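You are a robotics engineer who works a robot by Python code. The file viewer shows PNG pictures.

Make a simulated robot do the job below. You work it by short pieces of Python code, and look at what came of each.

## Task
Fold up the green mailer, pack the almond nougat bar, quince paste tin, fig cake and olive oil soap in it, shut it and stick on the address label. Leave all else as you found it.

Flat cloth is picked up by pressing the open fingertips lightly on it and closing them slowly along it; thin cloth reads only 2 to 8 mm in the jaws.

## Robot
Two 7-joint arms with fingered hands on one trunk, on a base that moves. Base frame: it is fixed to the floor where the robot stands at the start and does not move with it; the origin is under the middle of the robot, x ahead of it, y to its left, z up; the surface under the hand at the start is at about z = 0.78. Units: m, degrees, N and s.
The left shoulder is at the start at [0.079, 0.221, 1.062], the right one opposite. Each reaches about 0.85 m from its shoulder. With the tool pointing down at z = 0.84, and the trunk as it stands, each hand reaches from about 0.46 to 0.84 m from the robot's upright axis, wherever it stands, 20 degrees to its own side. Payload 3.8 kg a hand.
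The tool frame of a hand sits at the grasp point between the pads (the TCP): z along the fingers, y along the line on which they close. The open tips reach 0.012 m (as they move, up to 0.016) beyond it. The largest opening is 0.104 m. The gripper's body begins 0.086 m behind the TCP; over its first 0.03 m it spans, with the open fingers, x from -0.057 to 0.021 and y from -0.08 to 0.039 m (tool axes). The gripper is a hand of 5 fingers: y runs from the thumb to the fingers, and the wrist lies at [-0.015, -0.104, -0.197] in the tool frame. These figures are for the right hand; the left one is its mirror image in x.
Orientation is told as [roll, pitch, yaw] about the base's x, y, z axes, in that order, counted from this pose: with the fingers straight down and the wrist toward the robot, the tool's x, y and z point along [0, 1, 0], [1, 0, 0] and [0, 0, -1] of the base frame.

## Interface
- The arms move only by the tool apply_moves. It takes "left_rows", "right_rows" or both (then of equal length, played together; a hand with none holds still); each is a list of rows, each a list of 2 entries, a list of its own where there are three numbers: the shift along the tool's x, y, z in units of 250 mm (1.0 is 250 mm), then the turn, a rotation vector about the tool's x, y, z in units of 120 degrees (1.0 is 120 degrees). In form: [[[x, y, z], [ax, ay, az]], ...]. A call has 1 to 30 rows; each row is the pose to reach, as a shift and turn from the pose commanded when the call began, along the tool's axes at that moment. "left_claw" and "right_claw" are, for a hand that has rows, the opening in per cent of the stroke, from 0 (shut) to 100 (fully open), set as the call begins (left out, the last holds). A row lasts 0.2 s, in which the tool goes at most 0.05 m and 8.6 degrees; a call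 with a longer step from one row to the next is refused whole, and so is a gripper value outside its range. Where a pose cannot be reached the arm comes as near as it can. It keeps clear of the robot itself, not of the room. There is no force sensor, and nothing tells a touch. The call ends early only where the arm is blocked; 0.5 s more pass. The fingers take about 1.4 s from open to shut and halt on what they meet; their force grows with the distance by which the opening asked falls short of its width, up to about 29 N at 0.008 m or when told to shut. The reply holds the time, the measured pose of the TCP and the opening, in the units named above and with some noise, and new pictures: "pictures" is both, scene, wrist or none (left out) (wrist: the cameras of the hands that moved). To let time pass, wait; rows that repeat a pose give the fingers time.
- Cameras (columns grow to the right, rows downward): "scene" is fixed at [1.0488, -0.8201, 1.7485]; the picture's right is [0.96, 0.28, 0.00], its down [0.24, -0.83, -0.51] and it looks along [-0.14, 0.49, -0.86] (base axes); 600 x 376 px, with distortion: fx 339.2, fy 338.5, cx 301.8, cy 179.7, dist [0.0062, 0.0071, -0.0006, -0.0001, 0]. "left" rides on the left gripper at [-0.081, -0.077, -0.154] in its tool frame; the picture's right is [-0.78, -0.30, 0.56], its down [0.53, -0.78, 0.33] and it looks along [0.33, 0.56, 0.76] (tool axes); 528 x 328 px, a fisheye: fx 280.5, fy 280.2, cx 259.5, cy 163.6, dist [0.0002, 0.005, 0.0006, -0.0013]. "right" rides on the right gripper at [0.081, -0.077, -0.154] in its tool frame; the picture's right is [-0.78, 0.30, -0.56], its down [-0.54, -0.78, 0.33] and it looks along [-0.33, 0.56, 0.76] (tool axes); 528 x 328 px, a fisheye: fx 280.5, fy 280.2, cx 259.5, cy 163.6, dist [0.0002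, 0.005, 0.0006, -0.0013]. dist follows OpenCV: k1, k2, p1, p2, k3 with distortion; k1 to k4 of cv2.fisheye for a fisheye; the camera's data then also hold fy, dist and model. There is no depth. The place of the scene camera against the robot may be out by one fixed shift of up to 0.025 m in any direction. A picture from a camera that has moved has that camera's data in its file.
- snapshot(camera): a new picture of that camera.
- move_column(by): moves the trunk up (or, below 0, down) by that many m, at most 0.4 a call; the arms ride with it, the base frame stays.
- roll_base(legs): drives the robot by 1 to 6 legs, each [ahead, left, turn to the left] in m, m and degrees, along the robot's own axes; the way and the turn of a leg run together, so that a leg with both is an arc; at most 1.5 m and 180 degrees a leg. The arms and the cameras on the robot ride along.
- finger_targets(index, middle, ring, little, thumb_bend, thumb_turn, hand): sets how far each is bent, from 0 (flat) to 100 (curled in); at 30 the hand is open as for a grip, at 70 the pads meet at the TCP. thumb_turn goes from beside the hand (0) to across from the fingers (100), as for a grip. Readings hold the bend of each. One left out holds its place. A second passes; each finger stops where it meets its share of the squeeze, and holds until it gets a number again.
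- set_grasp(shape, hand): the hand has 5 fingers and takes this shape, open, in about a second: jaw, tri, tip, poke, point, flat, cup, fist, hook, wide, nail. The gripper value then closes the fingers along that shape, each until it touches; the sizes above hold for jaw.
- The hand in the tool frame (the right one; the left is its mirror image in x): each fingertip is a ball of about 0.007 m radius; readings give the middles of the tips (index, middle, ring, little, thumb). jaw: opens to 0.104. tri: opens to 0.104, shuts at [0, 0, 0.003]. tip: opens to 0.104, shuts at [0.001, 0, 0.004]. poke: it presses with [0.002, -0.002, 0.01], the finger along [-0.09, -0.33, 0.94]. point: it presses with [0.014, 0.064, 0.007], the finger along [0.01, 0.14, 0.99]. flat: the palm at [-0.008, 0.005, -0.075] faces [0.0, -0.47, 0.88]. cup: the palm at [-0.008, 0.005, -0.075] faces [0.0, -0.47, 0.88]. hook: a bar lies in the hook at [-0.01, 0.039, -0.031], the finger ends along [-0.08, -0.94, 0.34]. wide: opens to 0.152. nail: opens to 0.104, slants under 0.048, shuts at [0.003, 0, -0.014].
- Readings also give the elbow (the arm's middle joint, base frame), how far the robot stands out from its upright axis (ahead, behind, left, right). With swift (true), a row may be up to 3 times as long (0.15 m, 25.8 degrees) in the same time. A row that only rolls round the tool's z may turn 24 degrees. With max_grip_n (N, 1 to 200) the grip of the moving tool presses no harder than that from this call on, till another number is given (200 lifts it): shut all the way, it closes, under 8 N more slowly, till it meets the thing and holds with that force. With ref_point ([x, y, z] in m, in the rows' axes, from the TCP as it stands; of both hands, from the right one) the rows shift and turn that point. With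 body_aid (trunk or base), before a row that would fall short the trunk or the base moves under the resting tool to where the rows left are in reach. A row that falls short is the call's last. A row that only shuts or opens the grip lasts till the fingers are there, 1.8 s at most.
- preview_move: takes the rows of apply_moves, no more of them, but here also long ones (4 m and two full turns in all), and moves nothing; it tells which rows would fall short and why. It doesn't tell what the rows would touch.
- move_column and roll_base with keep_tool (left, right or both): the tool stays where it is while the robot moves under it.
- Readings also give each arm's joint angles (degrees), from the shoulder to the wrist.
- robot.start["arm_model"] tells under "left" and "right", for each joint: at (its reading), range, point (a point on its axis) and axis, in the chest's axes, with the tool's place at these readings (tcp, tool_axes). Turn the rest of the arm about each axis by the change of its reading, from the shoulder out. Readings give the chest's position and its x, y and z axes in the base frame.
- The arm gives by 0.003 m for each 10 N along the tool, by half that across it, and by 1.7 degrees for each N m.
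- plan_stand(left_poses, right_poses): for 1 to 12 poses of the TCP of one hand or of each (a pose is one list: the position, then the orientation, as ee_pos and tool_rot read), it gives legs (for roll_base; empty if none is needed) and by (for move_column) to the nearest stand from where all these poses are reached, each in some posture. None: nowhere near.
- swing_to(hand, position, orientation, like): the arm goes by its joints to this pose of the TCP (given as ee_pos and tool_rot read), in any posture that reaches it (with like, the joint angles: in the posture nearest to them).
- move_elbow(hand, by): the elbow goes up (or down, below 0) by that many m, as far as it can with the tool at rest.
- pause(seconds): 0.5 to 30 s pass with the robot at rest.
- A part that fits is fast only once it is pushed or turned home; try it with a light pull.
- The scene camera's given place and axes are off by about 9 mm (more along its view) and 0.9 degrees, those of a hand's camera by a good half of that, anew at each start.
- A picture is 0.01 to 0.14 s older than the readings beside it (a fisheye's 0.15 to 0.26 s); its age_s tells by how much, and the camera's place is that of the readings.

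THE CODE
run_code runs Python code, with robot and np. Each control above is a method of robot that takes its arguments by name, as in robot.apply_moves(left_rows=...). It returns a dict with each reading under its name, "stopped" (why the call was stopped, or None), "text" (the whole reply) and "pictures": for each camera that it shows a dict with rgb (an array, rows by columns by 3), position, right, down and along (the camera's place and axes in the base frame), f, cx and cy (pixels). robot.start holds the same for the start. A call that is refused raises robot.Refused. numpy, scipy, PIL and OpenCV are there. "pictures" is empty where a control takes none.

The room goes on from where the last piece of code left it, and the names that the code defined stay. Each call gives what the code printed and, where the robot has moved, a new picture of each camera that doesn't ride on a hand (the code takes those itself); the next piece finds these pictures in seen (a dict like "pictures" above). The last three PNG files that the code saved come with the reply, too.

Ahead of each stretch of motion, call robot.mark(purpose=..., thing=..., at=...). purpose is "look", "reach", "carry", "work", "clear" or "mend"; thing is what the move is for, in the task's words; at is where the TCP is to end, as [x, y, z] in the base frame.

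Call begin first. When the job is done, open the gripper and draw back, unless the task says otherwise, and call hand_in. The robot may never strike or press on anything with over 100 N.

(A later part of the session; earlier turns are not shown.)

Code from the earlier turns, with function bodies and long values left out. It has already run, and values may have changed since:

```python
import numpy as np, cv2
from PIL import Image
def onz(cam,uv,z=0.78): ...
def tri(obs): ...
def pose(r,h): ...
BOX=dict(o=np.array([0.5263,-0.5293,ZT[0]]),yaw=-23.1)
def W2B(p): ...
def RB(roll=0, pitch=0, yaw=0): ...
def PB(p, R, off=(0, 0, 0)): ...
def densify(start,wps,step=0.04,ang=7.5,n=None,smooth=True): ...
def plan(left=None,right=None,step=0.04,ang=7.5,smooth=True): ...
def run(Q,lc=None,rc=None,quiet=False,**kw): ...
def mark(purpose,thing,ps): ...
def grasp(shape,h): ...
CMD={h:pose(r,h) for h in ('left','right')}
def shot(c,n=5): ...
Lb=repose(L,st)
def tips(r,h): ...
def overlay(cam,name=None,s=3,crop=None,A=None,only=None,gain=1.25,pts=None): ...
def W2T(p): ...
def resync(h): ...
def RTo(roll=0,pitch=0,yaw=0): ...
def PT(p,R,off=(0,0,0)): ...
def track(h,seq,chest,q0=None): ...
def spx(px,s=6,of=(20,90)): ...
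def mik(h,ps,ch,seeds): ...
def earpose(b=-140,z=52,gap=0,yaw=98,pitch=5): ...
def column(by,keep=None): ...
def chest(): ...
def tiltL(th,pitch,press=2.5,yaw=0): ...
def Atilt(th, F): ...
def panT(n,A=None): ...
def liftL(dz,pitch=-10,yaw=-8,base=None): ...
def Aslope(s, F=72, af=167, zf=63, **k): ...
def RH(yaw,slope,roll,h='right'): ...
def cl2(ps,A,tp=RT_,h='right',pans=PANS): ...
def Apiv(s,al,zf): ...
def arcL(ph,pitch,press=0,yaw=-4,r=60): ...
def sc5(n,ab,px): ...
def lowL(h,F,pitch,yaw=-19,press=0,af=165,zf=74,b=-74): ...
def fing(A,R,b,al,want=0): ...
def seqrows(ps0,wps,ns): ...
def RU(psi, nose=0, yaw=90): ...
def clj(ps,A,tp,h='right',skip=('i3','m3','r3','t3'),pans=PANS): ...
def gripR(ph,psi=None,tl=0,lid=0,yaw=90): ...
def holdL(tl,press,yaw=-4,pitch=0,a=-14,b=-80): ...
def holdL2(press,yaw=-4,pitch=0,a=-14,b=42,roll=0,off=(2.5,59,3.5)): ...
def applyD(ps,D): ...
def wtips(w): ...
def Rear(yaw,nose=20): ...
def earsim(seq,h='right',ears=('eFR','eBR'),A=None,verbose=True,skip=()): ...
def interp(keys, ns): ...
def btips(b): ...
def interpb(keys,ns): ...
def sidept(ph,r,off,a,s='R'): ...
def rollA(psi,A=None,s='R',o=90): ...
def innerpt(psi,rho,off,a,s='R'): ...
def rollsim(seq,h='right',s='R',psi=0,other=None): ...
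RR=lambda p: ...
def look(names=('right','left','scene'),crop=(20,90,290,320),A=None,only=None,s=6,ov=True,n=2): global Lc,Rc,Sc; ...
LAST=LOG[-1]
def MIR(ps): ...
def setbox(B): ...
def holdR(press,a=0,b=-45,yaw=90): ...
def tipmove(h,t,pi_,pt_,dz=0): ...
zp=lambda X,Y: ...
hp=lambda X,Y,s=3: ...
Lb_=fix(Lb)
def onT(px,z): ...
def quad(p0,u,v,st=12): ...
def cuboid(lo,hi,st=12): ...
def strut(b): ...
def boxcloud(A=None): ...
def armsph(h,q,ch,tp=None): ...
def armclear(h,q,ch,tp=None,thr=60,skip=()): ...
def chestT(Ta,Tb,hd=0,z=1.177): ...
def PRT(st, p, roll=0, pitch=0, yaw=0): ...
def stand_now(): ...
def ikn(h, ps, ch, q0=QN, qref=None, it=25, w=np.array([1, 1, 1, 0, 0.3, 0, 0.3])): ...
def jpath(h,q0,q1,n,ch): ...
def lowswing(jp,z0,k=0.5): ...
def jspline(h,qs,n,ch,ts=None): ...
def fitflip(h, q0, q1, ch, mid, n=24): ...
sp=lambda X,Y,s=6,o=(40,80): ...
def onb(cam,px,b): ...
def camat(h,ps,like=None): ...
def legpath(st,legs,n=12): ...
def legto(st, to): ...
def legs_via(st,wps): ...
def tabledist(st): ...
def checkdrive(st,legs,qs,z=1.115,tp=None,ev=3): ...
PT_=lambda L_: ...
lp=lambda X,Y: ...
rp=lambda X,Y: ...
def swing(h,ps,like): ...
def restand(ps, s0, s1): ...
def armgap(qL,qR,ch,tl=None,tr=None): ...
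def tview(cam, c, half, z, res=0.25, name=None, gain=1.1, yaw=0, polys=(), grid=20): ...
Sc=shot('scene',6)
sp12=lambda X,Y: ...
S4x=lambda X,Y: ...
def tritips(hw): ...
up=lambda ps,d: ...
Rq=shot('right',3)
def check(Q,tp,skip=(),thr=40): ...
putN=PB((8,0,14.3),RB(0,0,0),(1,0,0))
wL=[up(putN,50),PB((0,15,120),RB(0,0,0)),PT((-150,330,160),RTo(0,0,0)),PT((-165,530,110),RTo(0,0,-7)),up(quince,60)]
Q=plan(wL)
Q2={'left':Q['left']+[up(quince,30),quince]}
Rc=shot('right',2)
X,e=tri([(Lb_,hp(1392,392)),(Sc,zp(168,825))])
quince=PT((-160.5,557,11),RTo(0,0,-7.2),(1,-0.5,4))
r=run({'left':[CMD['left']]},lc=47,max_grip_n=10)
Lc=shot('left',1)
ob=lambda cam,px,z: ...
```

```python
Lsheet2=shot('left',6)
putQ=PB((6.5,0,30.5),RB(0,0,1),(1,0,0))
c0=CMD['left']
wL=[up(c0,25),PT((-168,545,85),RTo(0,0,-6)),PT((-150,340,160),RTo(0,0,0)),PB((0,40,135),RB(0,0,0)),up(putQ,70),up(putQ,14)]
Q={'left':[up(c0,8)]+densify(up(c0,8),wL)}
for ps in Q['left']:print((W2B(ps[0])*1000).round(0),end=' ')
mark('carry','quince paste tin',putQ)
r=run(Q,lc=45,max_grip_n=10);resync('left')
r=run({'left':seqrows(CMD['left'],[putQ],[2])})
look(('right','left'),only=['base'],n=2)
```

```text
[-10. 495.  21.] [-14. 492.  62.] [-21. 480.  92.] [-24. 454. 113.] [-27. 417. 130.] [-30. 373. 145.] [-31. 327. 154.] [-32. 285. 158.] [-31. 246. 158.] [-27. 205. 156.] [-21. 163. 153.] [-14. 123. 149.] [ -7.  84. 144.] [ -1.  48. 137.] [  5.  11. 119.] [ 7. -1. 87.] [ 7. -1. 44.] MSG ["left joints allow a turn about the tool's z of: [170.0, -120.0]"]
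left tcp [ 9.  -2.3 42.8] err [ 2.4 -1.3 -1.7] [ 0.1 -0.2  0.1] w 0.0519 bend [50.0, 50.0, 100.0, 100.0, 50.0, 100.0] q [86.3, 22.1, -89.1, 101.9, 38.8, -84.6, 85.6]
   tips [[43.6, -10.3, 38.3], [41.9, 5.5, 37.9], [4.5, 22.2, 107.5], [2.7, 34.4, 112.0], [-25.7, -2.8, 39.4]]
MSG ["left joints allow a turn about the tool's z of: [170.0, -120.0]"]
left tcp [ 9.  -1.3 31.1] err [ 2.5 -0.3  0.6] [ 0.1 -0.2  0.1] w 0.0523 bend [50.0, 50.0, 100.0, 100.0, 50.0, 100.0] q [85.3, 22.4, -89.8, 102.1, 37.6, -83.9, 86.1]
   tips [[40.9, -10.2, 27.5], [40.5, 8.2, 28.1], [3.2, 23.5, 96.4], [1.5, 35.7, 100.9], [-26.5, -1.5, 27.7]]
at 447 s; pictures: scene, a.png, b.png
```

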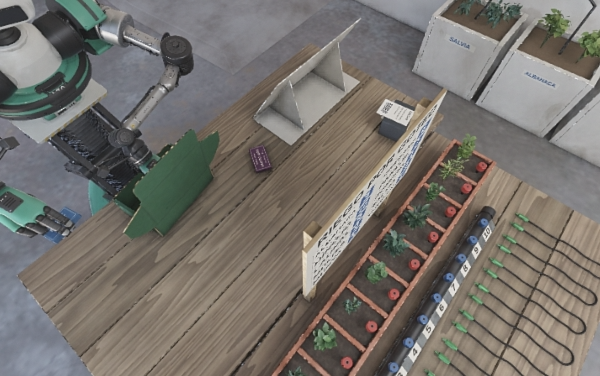

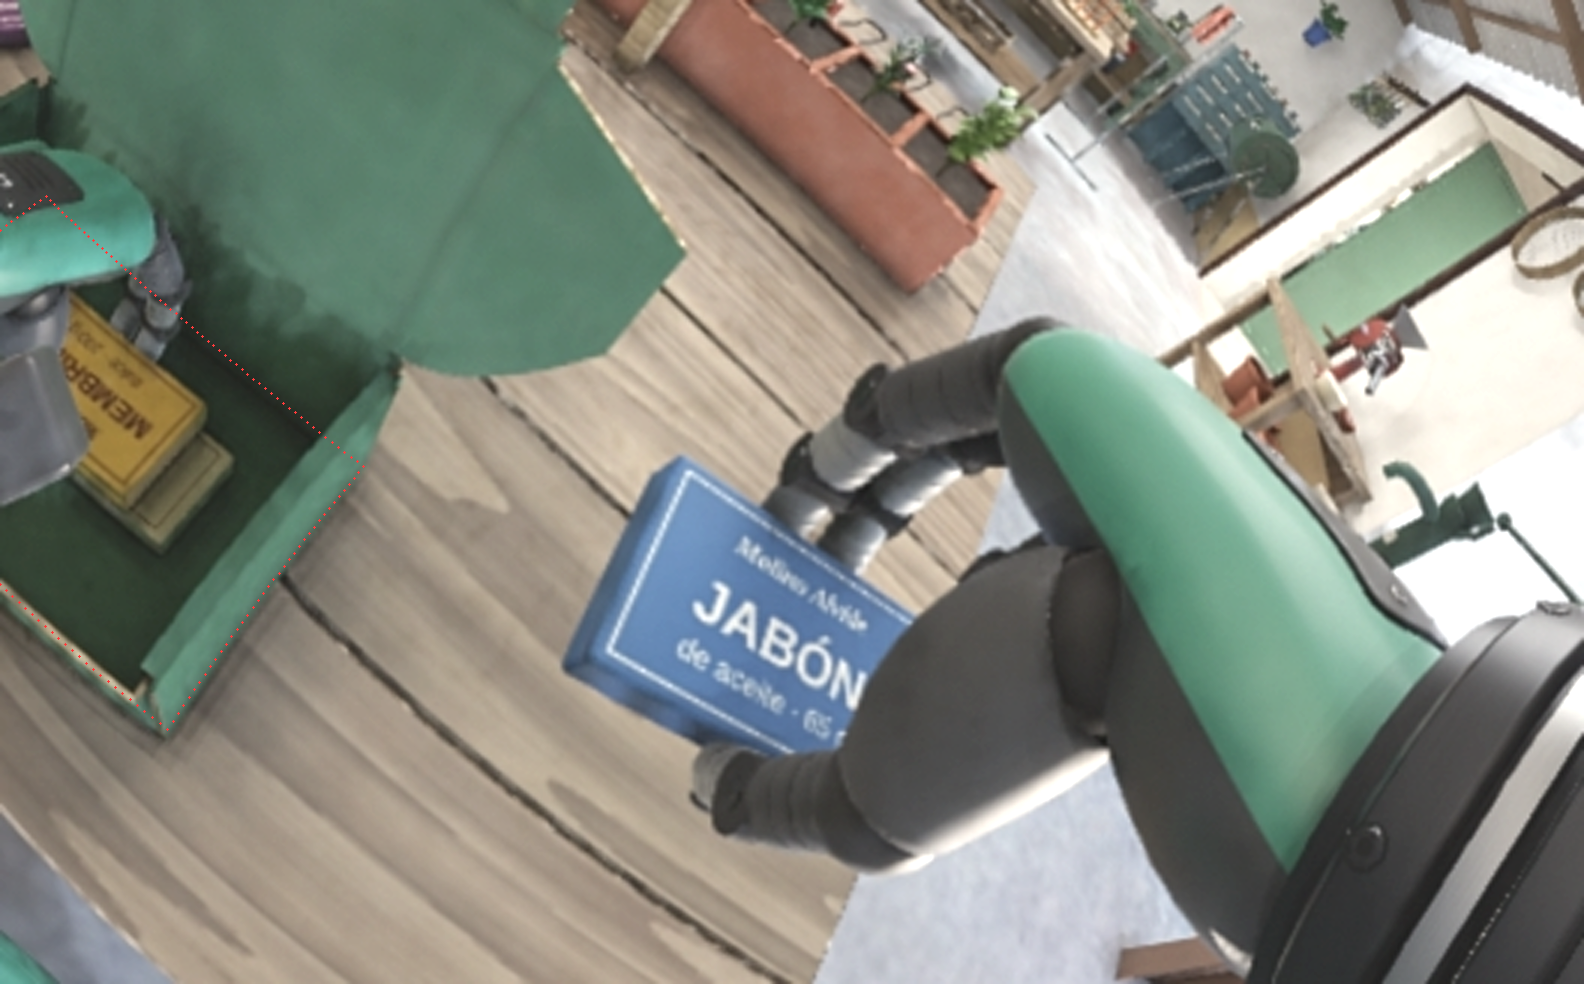

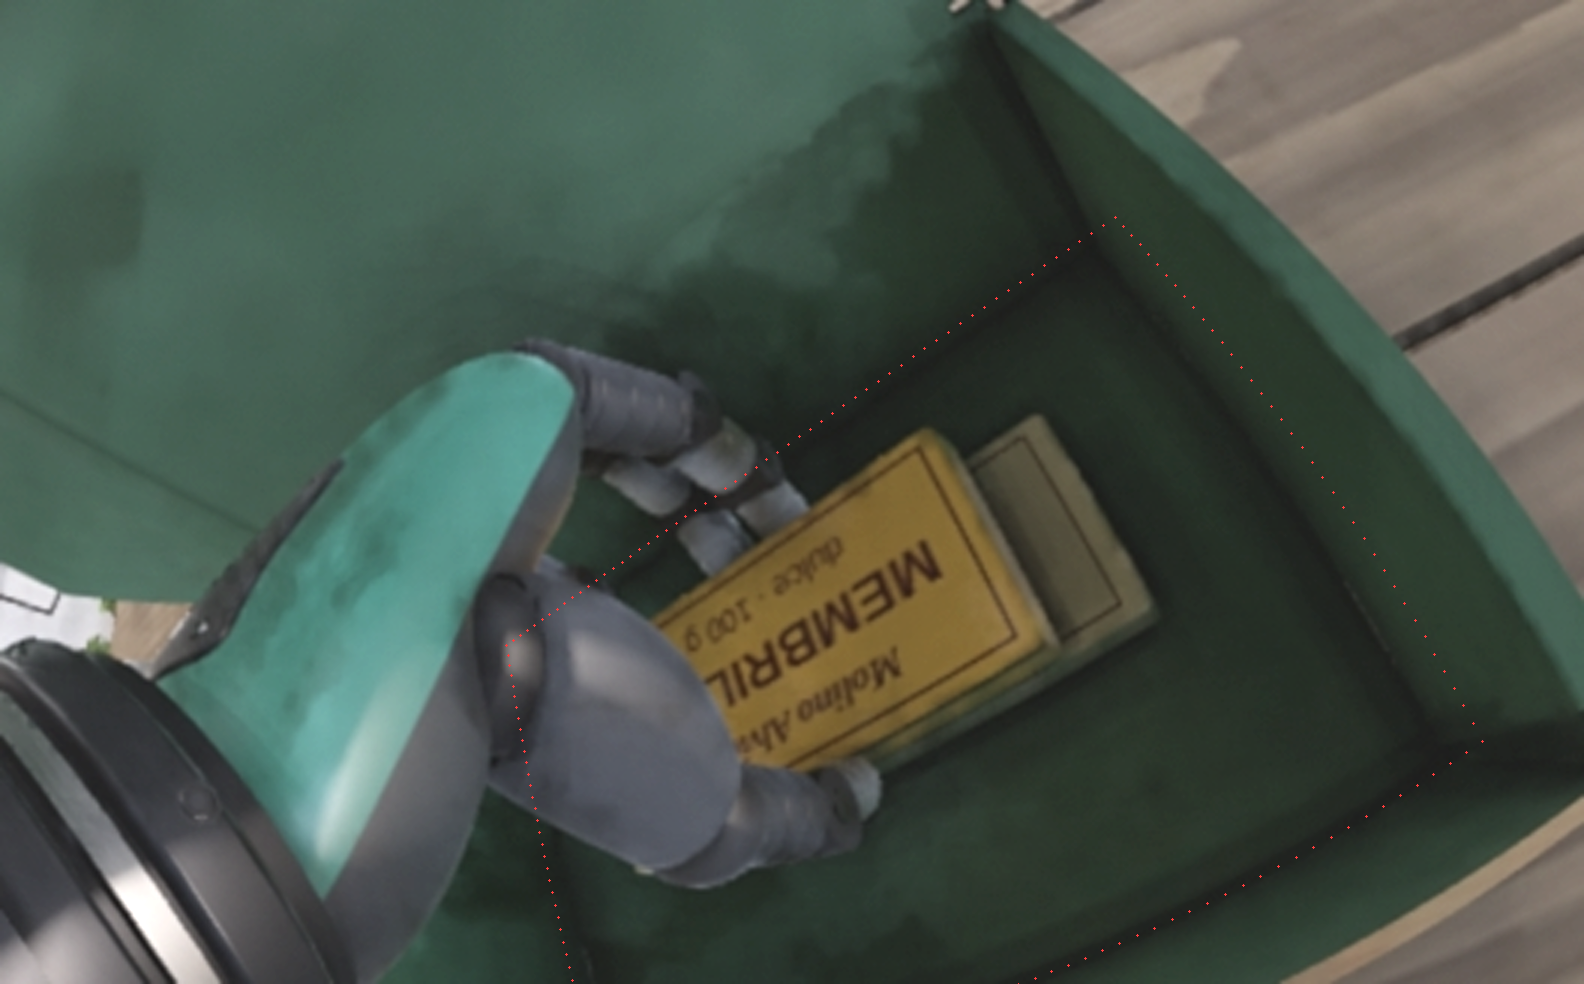

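```python
Sc=shot('scene',4)
Image.fromarray(np.hstack([tview(c,(52,354),(70,50),15,res=0.2,yaw=-31,polys=[(50,26)]) for c in (Lb,Sc,Rq)])).save('a.png')
figp=lambda yaw=-31,pitch=0:PT((52,354,11),RTo(0,pitch,yaw),(1,0,3))
ch=chest()
for hw in (66,):
    t=ikn('left',figp(),ch,q0=LAST['left_joint angles'],qref=LAST['left_joint angles']);print(t,armclear('left',t[2],ch,wtips(hw),thr=80))
print(wtips(66).round(1),wtips(57).round(1))
```

```text
(0, 0, [82, 43, -78, 62, 93, -48, -26]) ({'stand': (np.str_('fore'), 22), 'box': (np.str_('cam'), 55), 'table': (np.str_('palm'), 79)}, [-353, 458, 258])
[[  5.9  66.9  -2.6]
 [-11.1  67.1  -2.1]
 [-27.8  68.3  -5.5]
 [-43.9  64.1 -25.3]
 [  0.1 -67.7  -3.4]] [[  6.   57.    3. ]
 [-11.   57.    4. ]
 [-28.   58.    0. ]
 [-43.   55.2 -18.7]
 [  0.  -58.    2. ]]
at 447 s; pictures: a.png
```

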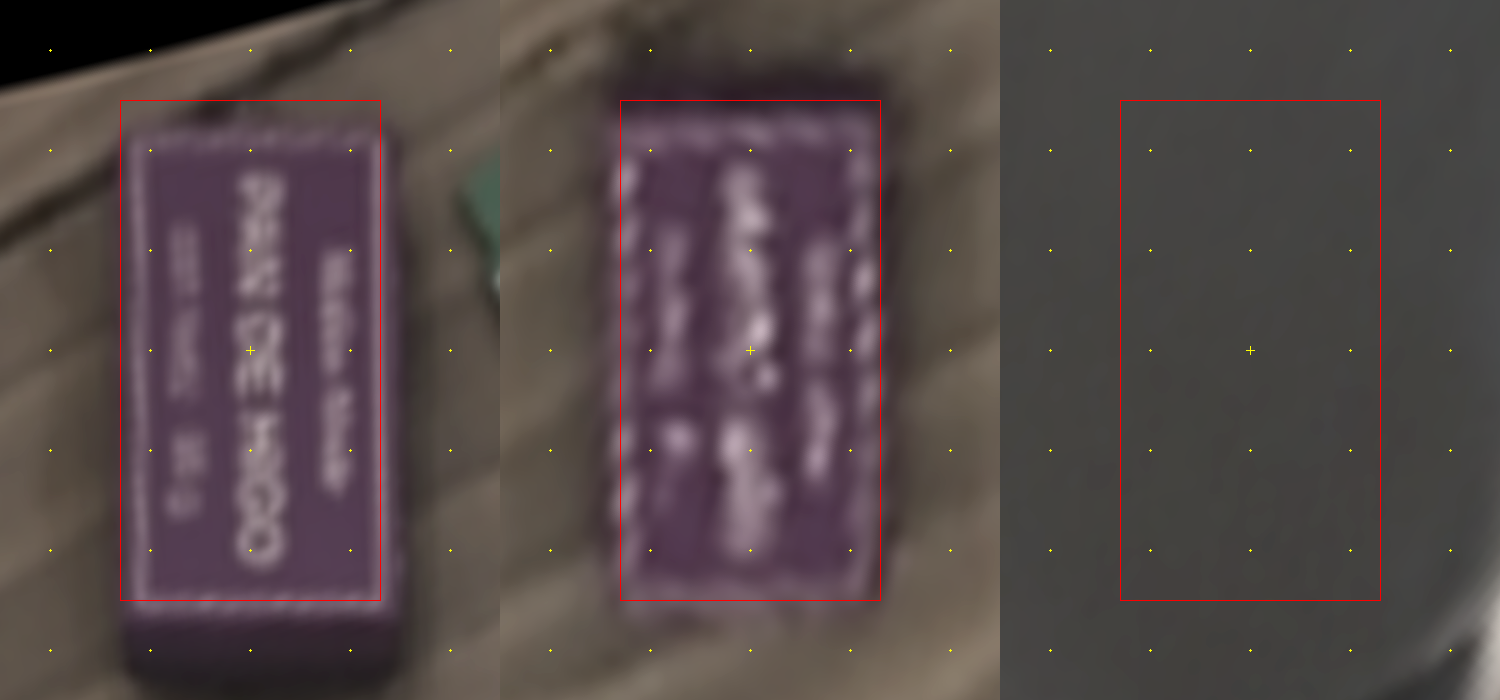

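```python
fig=PT((49.5,355.5,11),RTo(0,0,-31),(1,0,3))
wL=[up(putQ,45),PB((0,20,130),RB(0,0,0)),PB((-5,190,150),RB(0,0,-12)),PT((-40,365,130),RTo(0,0,-22)),up(fig,75)]
Q=plan(wL);Q2={'left':Q['left']+[up(fig,35),fig]}
check(Q2,{'left':tritips(42)},thr=60)
t=track('left',Q2['left'],ch)
print([armclear('left',x[2],ch,wtips(83),thr=60) for x in t[-3:-2]],[armclear('left',x[2],ch,wtips(66),thr=60) for x in t[-2:]])
```

```text
0 gap 139 | l [7, -1, 70]  {'box': ('m2', 17)}
1 gap 107 | l [3, 7, 112]  {'box': ('m2', 21)}
2 gap 110 | l [-1, 27, 133]  {'box': ('m2', 32)}
3 gap 139 | l [-2, 60, 140]  {'box': ('m2', 32)}
4 gap 183 | l [-4, 103, 146]  {'box': ('m2', 31)}
5 gap 228 | l [-5, 148, 149]  {'box': ('m2', 36)}
6 gap 271 | l [-5, 188, 150]  {'box': ('m2', 37)}
7 gap 314 | l [5, 224, 148]  {'box': ('m2', 36)}
8 gap 332 | l [33, 261, 141]  {'box': ('i2', 43)}
9 gap 332 | l [66, 285, 133]  {'box': ('i1', 51)}
10 gap 332 | l [97, 288, 122]  {}
11 gap 332 | l [130, 283, 107]  {'stand': ('palm', 41)}
12 gap 332 | l [167, 265, 87]  {'stand': ('wrist', 34)}
13 gap 332 | l [167, 265, 47]  {'stand': ('wrist', 32), 'box': ('cam', 59)}
14 gap 332 | l [167, 265, 12]  {'stand': ('wrist', 19)}
{'left': [81, 44, -76, 63, 92, -49, -25]}
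every row is in reach

[({'stand': (np.str_('wrist'), 34)}, [-359, 470, 281])] [({'stand': (np.str_('wrist'), 32), 'box': (np.str_('cam'), 59)}, [-358, 466, 269]), ({'stand': (np.str_('wrist'), 19)}, [-358, 462, 256])]
at 447 s; pictures: scene
```

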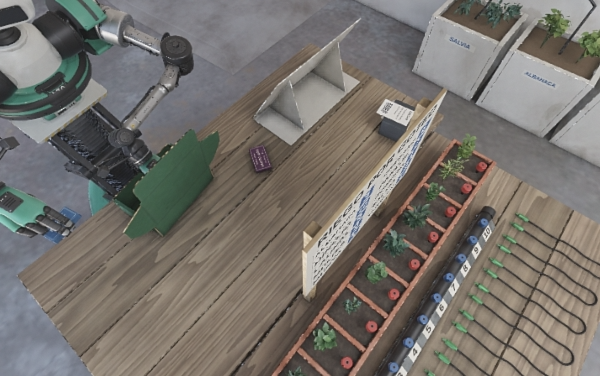

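```python
mark('clear','quince paste tin',up(putQ,100))
run({'left':[CMD['left']]},lc=64,quiet=True)
fig=PT((49.5,355.5,11.5),RTo(6,0,-31),(1,0,3))
wL=[up(putQ,45),PB((0,20,130),RB(0,0,0)),PB((-5,190,150),RB(2,0,-12)),PT((-40,370,130),RTo(5,0,-22)),up(fig,65)]
Q=plan(wL);t=track('left',Q['left']+[up(fig,35),fig],ch)
print([armclear('left',x[2],ch,tritips(42),thr=60)[0] for x in t[-7:]])
mark('reach','fig cake',fig)
r=run(Q);grasp('wide','left')
Lc=shot('left',3);Rc=shot('right',2);overlay(Lc,'a.png',only=['dL','lid'],gain=1.1)
tview(Lc,(49.5,355.5),(70,50),15,res=0.15,yaw=-31,polys=[(50,27)],name='b.png');overlay(Rc,'c.png',8,(0,70,130,250),only=['base'],gain=1.3)
```

```text
MSG ["left joints allow a turn about the tool's z of: [170.0, -120.0]"]
[{'box': (np.str_('i2'), 46)}, {'box': (np.str_('i1'), 56)}, {}, {'stand': (np.str_('palm'), 49)}, {'stand': (np.str_('wrist'), 49)}, {'stand': (np.str_('wrist'), 48), 'box': (np.str_('cam'), 56)}, {'stand': (np.str_('wrist'), 36), 'box': (np.str_('cam'), 57)}]
MSG ["left joints allow a turn about the tool's z of: [40.0, -140.0]"]
left tcp [169.3 263.2  77.7] err [ 2.4 -1.6  0.1] [-0.   0.1 -0.2] w 0.0673 bend [45.0, 45.0, 95.0, 97.0, 44.0, 99.0] q [87.8, 47.2, -77.6, 72.5, 84.8, -52.7, -16.6]
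   tips [[194.6, 230.1, 73.0], [206.5, 244.3, 76.1], [176.2, 281.3, 135.9], [181.2, 290.6, 144.2], [137.7, 289.9, 75.2]]
left wide [15.0, 17.0, 19.0, 10.0, 0.0, 100.0] [[-5.9, 80.6, -14.2], [10.8, 81.1, -10.6], [30.7, 75.9, -12.8], [47.2, 70.7, -29.0], [0.8, -81.9, -12.9]] 0.1484
at 454 s; pictures: scene, a.png, b.png, c.png
```

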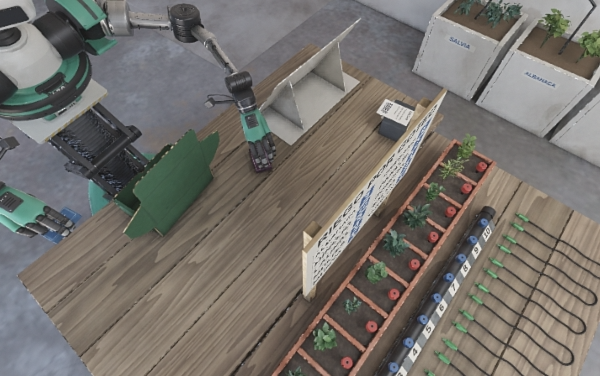

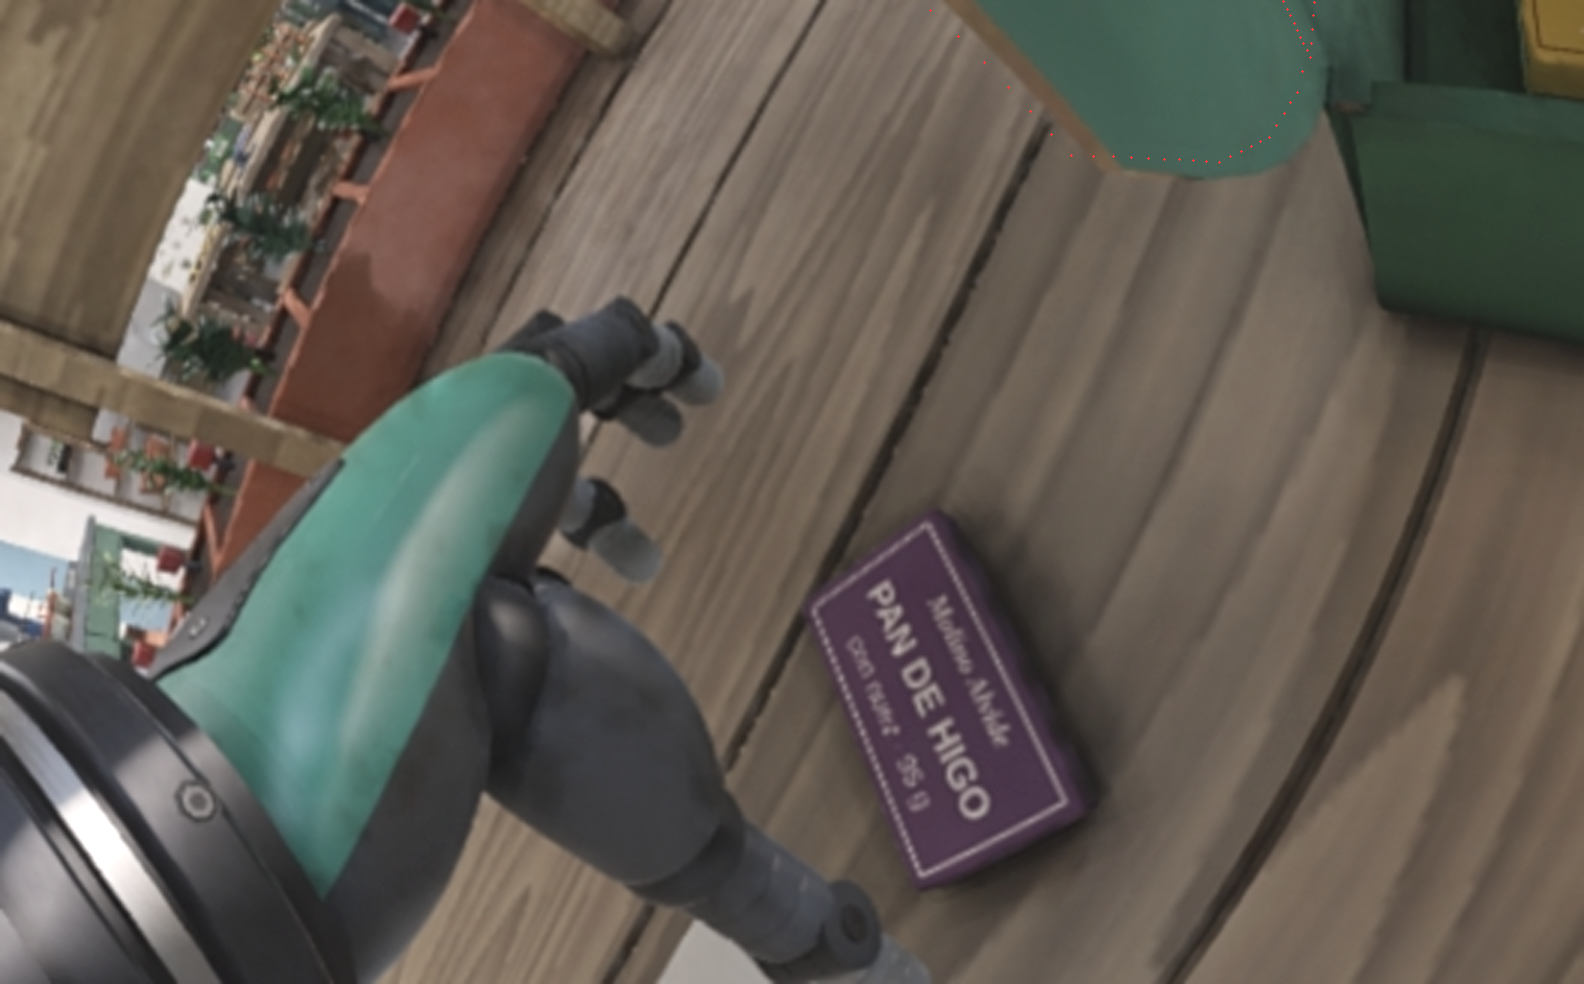

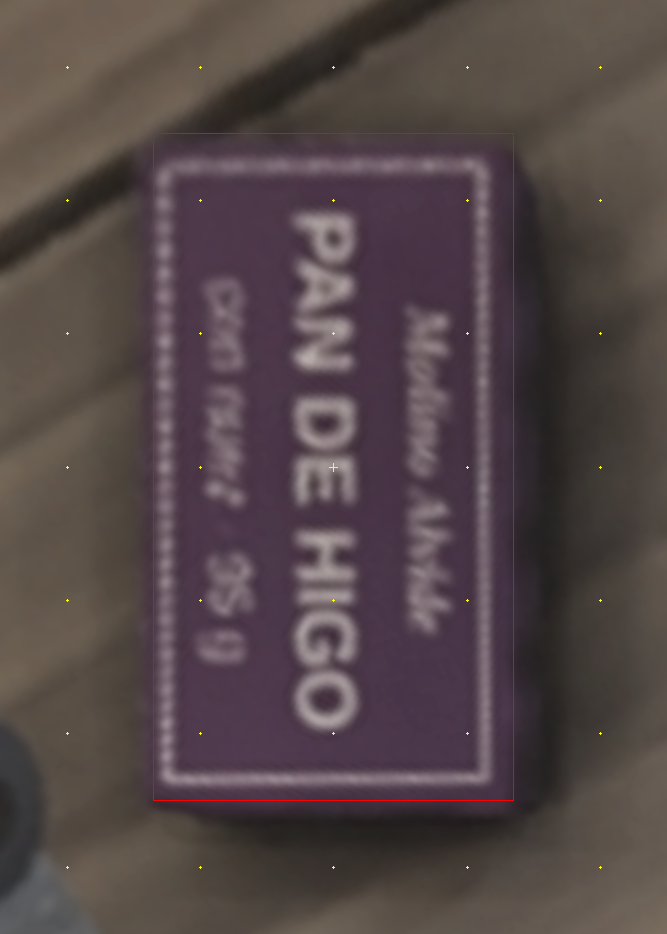

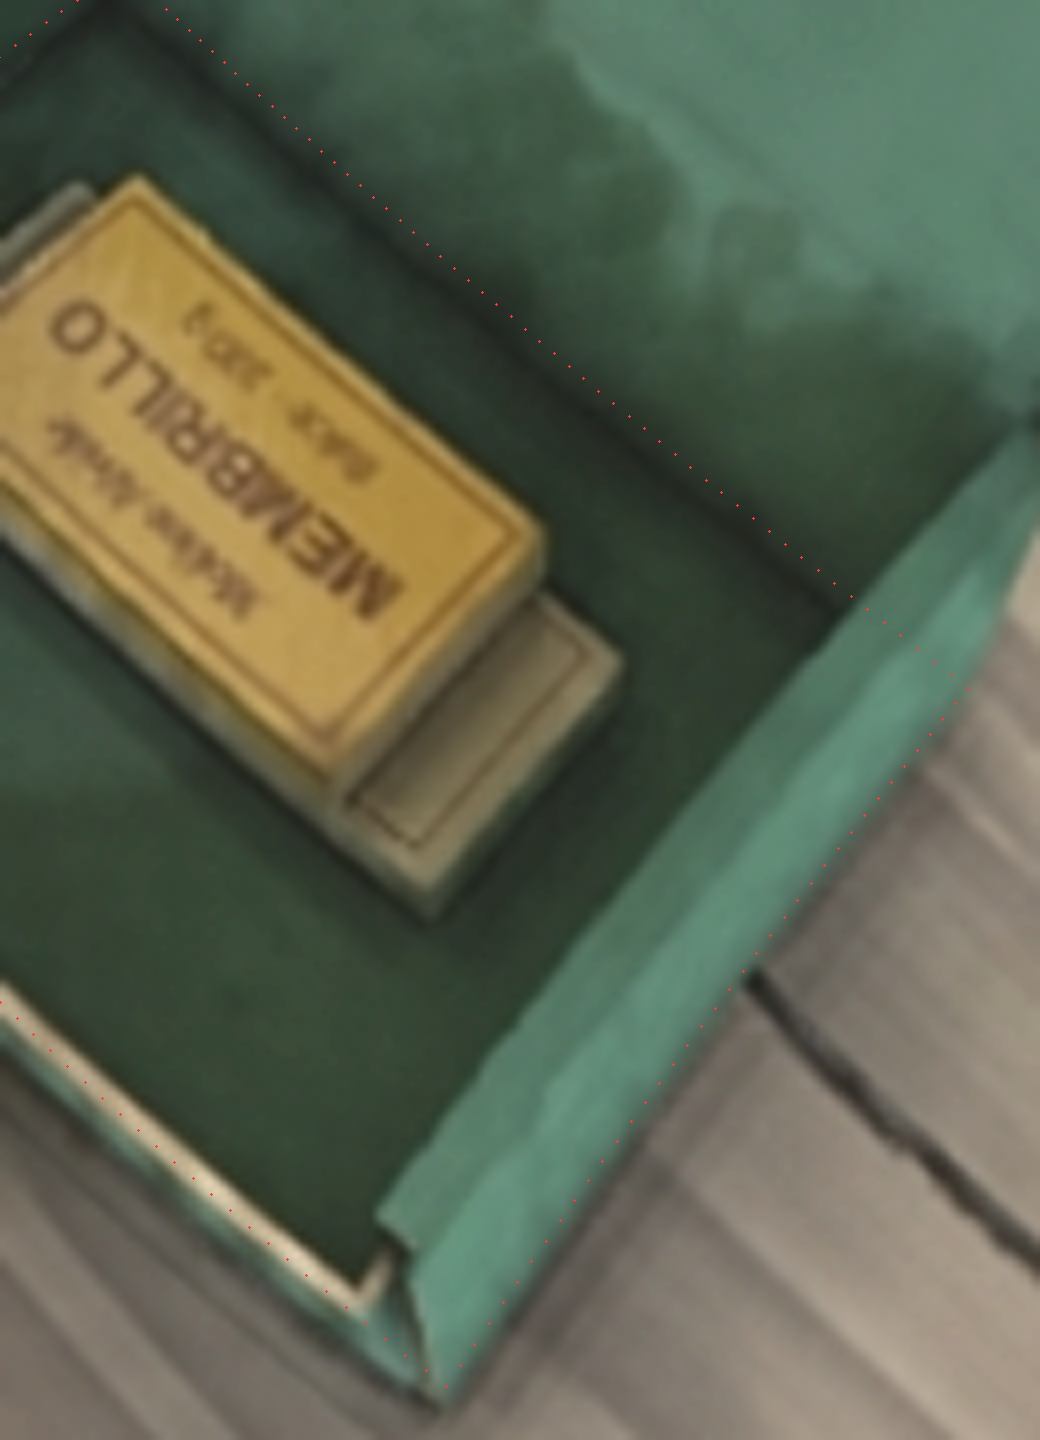

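```python
resync('left');fig=PT((49.5,357,11.3),RTo(6,0,-30.7),(1,0,3))
r=run({'left':seqrows(CMD['left'],[up(fig,14),fig],[3,1])},lc=77);print(W2T(tips(r,'left')).round(1))
r=run({'left':[CMD['left']]},lc=59,max_grip_n=10)
print(W2T(tips(r,'left')).round(1),r['left_fingertips'],r['time_s'])
Lc=shot('left',1);overlay(Lc,'a.png',only=[],gain=1.1)
s8=lambda X,Y:sp(X,Y,8,(0,70))
print([ob(Rc,s8(*p),30).round(1) for p in [(137,172),(548,530),(335,770)]],[ob(Rc,s8(*p),16).round(1) for p in [(338,803)]])
```

```text
MSG ["left joints allow a turn about the tool's z of: [40.0, -130.0]"]
left tcp [165.3 271.1  13.3] err [-1.8  4.8  0.9] [0.1 0.1 0.1] w 0.1157 bend [27.0, 27.0, 26.0, 21.0, 14.0, 97.0] q [81.1, 46.6, -77.8, 70.0, 83.5, -46.2, -18.7]
   tips [[211.7, 224.8, 13.6], [222.9, 237.9, 14.1], [233.8, 249.8, 20.6], [241.0, 263.3, 42.1], [115.1, 311.9, 15.3]]
[[ 99.2 321.5  15.4]
 [108.2 336.1  15.9]
 [117.2 349.5  22.4]
 [122.3 363.9  43.9]
 [ -9.4 393.2  17.1]]
MSG ["left joints allow a turn about the tool's z of: [40.0, -130.0]"]
left tcp [166.5 269.3  14.6] err [-0.6  3.   2.2] [-0.1 -0.1  0. ] w 0.0962 bend [32.0, 33.0, 34.0, 36.0, 34.0, 97.0] q [81.1, 46.6, -77.7, 70.1, 83.5, -46.2, -18.7]
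   tips [[205.7, 229.6, 10.8], [215.4, 243.8, 11.1], [226.3, 255.3, 17.7], [232.4, 268.0, 34.7], [123.0, 305.6, 11.9]]
[[ 92.4 325.3  12.6]
 [100.  340.8  12.9]
 [109.  353.8  19.5]
 [113.1 367.3  36.5]
 [ -0.6 388.2  13.7]] [[-0.0062, 0.056, 0.0033], [0.0109, 0.0546, 0.0048], [0.0273, 0.0557, -0.0001], [0.0427, 0.0524, -0.0156], [0.0005, -0.0561, 0.0028]] 456.8
[array([35.7, 57.8, 30. ]), array([ 37.2, -52.2,  30. ]), array([-19.2, -53.8,  30. ])] [array([-18.8, -53. ,  16. ])]
at 457 s; pictures: scene, a.png
```

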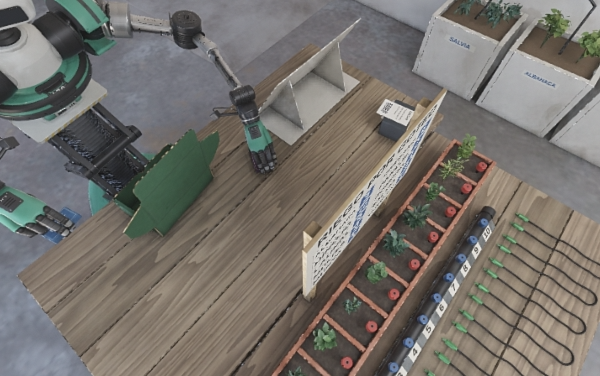

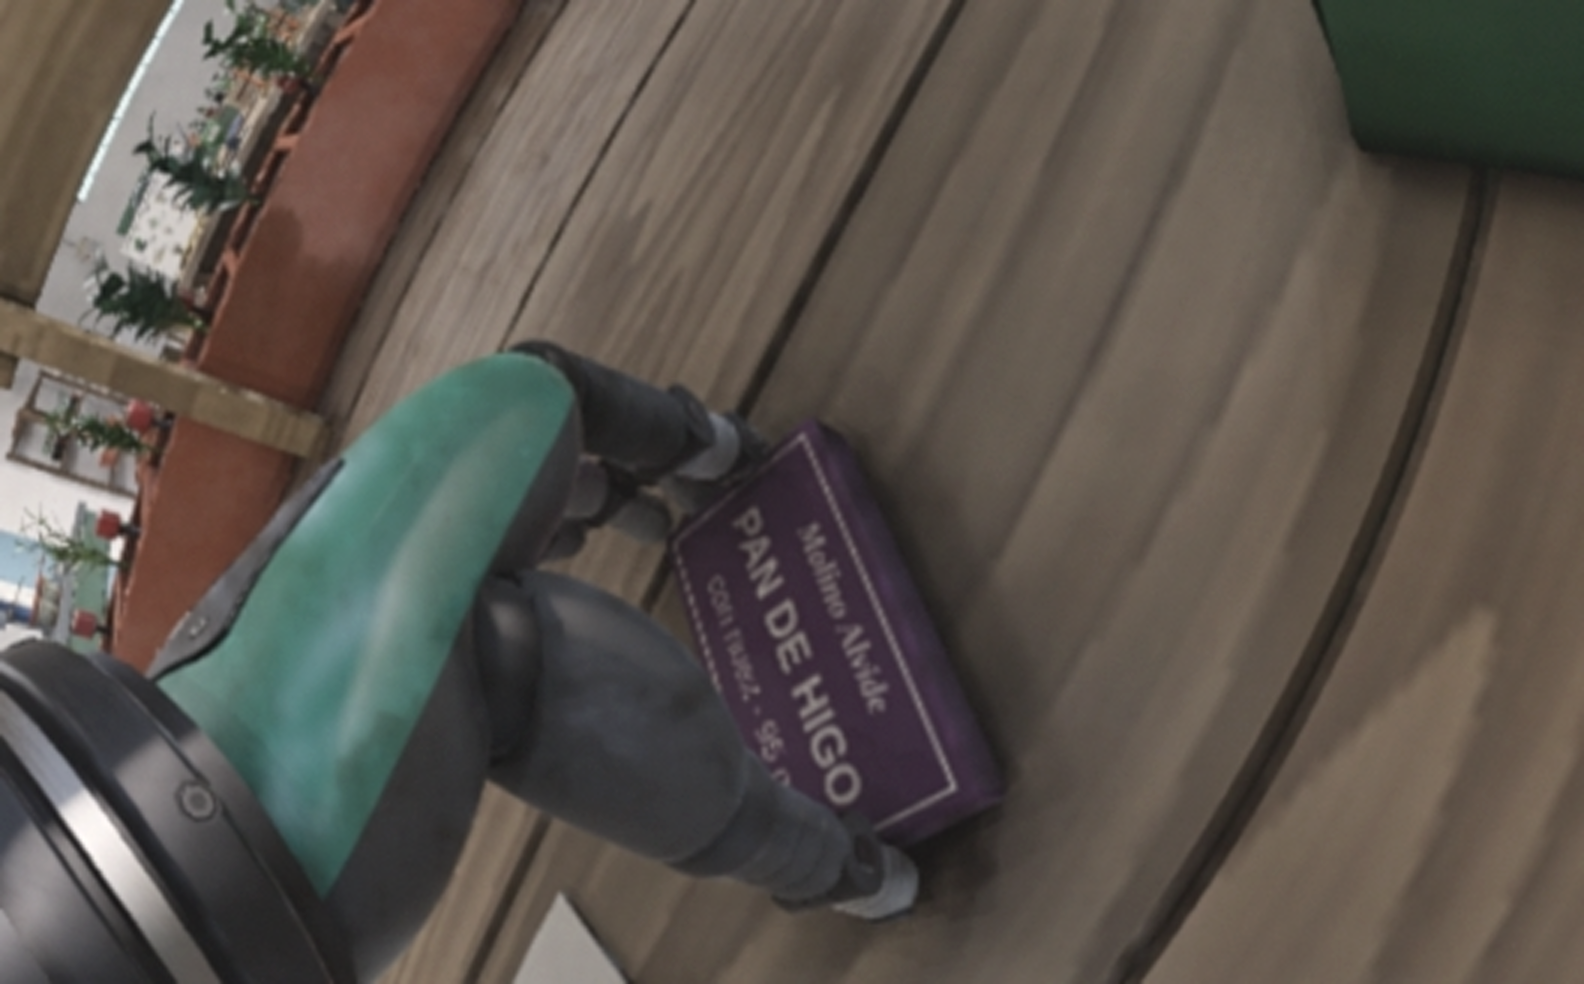

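```python
zpick=W2B(pose(LAST,'left')[0])[2]*1000
putF=PB((7.5,2,0),RB(6,0,-89.3),(1,0,3));putF=up(putF,zpick+29.8-W2B(putF[0])[2]*1000)
mark('carry','fig cake',putF)
c0=CMD['left'];r=run({'left':[up(c0,8),up(c0,25),up(c0,55)]},lc=58,max_grip_n=10)
Lc=shot('left',1);overlay(Lc,'a.png',2,only=[],gain=1.1)
resync('left')
wL=[PT((-40,372,135),RTo(6,0,-33)),PB((-12,215,155),RB(6,0,-62)),PB((0,50,150),RB(6,0,-87)),up(putF,70),up(putF,14)]
Q=plan(wL);check({'left':Q['left']+[putF]},{'left':wtips(56)},thr=40)
```

```text
MSG ["left joints allow a turn about the tool's z of: [50.0, -140.0]"]
left tcp [164.  269.4  67.8] err [-3.1  3.1  0.4] [0.1 0.1 0.1] w 0.0962 bend [32.0, 33.0, 34.0, 37.0, 34.0, 97.0] q [86.5, 48.7, -77.6, 73.7, 84.4, -51.6, -16.4]
   tips [[204.2, 230.0, 64.6], [213.9, 244.2, 64.9], [224.8, 255.7, 71.5], [230.0, 270.1, 89.0], [121.5, 306.0, 65.9]]
0 gap 332 | l [134, 288, 98]  {}
1 gap 332 | l [104, 295, 122]  {}
2 gap 332 | l [73, 294, 136]  {}
3 gap 332 | l [35, 276, 146]  {'box': ('m2', 40)}
4 gap 332 | l [1, 245, 153]  {'box': ('r2', 37)}
5 gap 332 | l [-12, 212, 155]  {}
6 gap 332 | l [-11, 176, 155]  {}
7 gap 308 | l [-8, 134, 154]  {}
8 gap 261 | l [-4, 91, 152]  {}
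9 gap 218 | l [0, 52, 150]  {}
10 gap 187 | l [5, 13, 132]  {'box': ('l3', 39)}
11 gap 190 | l [6, 2, 101]  {'box': ('l3', 35)}
12 gap 209 | l [6, 2, 58]  {'box': ('l3', 28)}
13 gap 216 | l [6, 2, 44]  {'box': ('t3', 33)}
{'left': [83, 32, -81, 92, 91, -55, -35]}
every row is in reach
at 458 s; pictures: scene, a.png
```

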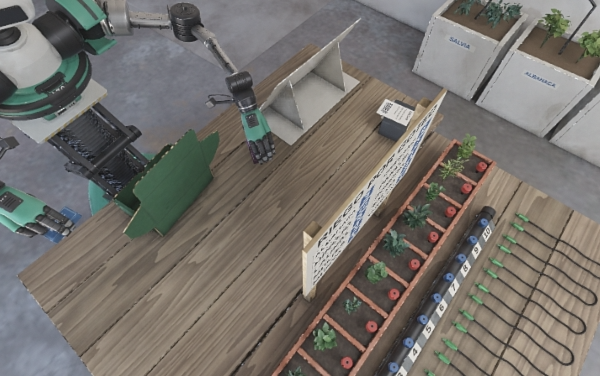

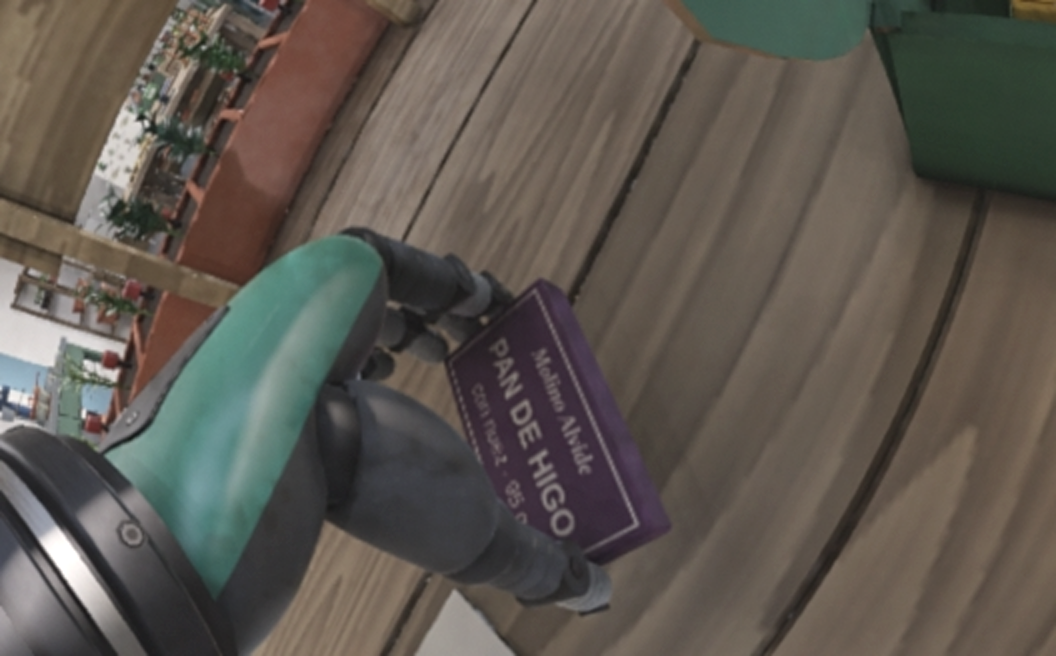

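```python
r=run(Q);resync('left')
r=run({'left':seqrows(CMD['left'],[putF],[2])})
look(('right','left'),only=['base'],n=2);overlay(Rc,'c.png',8,(0,70,130,250),only=[],gain=1.3)
```

```text
MSG ["left joints allow a turn about the tool's z of: [130.0, -190.0]"]
left tcp [ 9.1  0.8 57.5] err [ 2.9 -1.2 -0.9] [-0.   0.2  0.1] w 0.0972 bend [31.0, 33.0, 34.0, 37.0, 33.0, 98.0] q [83.9, 31.4, -79.5, 91.3, 90.6, -57.1, -34.9]
   tips [[4.8, -56.6, 54.1], [21.3, -54.0, 54.0], [37.1, -54.8, 60.5], [51.6, -49.6, 78.0], [9.2, 56.6, 54.9]]
MSG ["left joints allow a turn about the tool's z of: [140.0, -190.0]"]
left tcp [ 5.9  2.  47.4] err [-0.3 -0.   3. ] [-0.1 -0.   0.1] w 0.0974 bend [32.0, 33.0, 34.0, 37.0, 32.0, 98.0] q [83.4, 32.1, -81.1, 91.7, 90.3, -55.2, -35.1]
   tips [[1.4, -53.4, 42.0], [18.2, -51.9, 42.9], [34.0, -52.7, 49.5], [48.3, -47.5, 67.0], [6.3, 59.0, 43.9]]
at 462 s; pictures: scene, a.png, b.png, c.png
```

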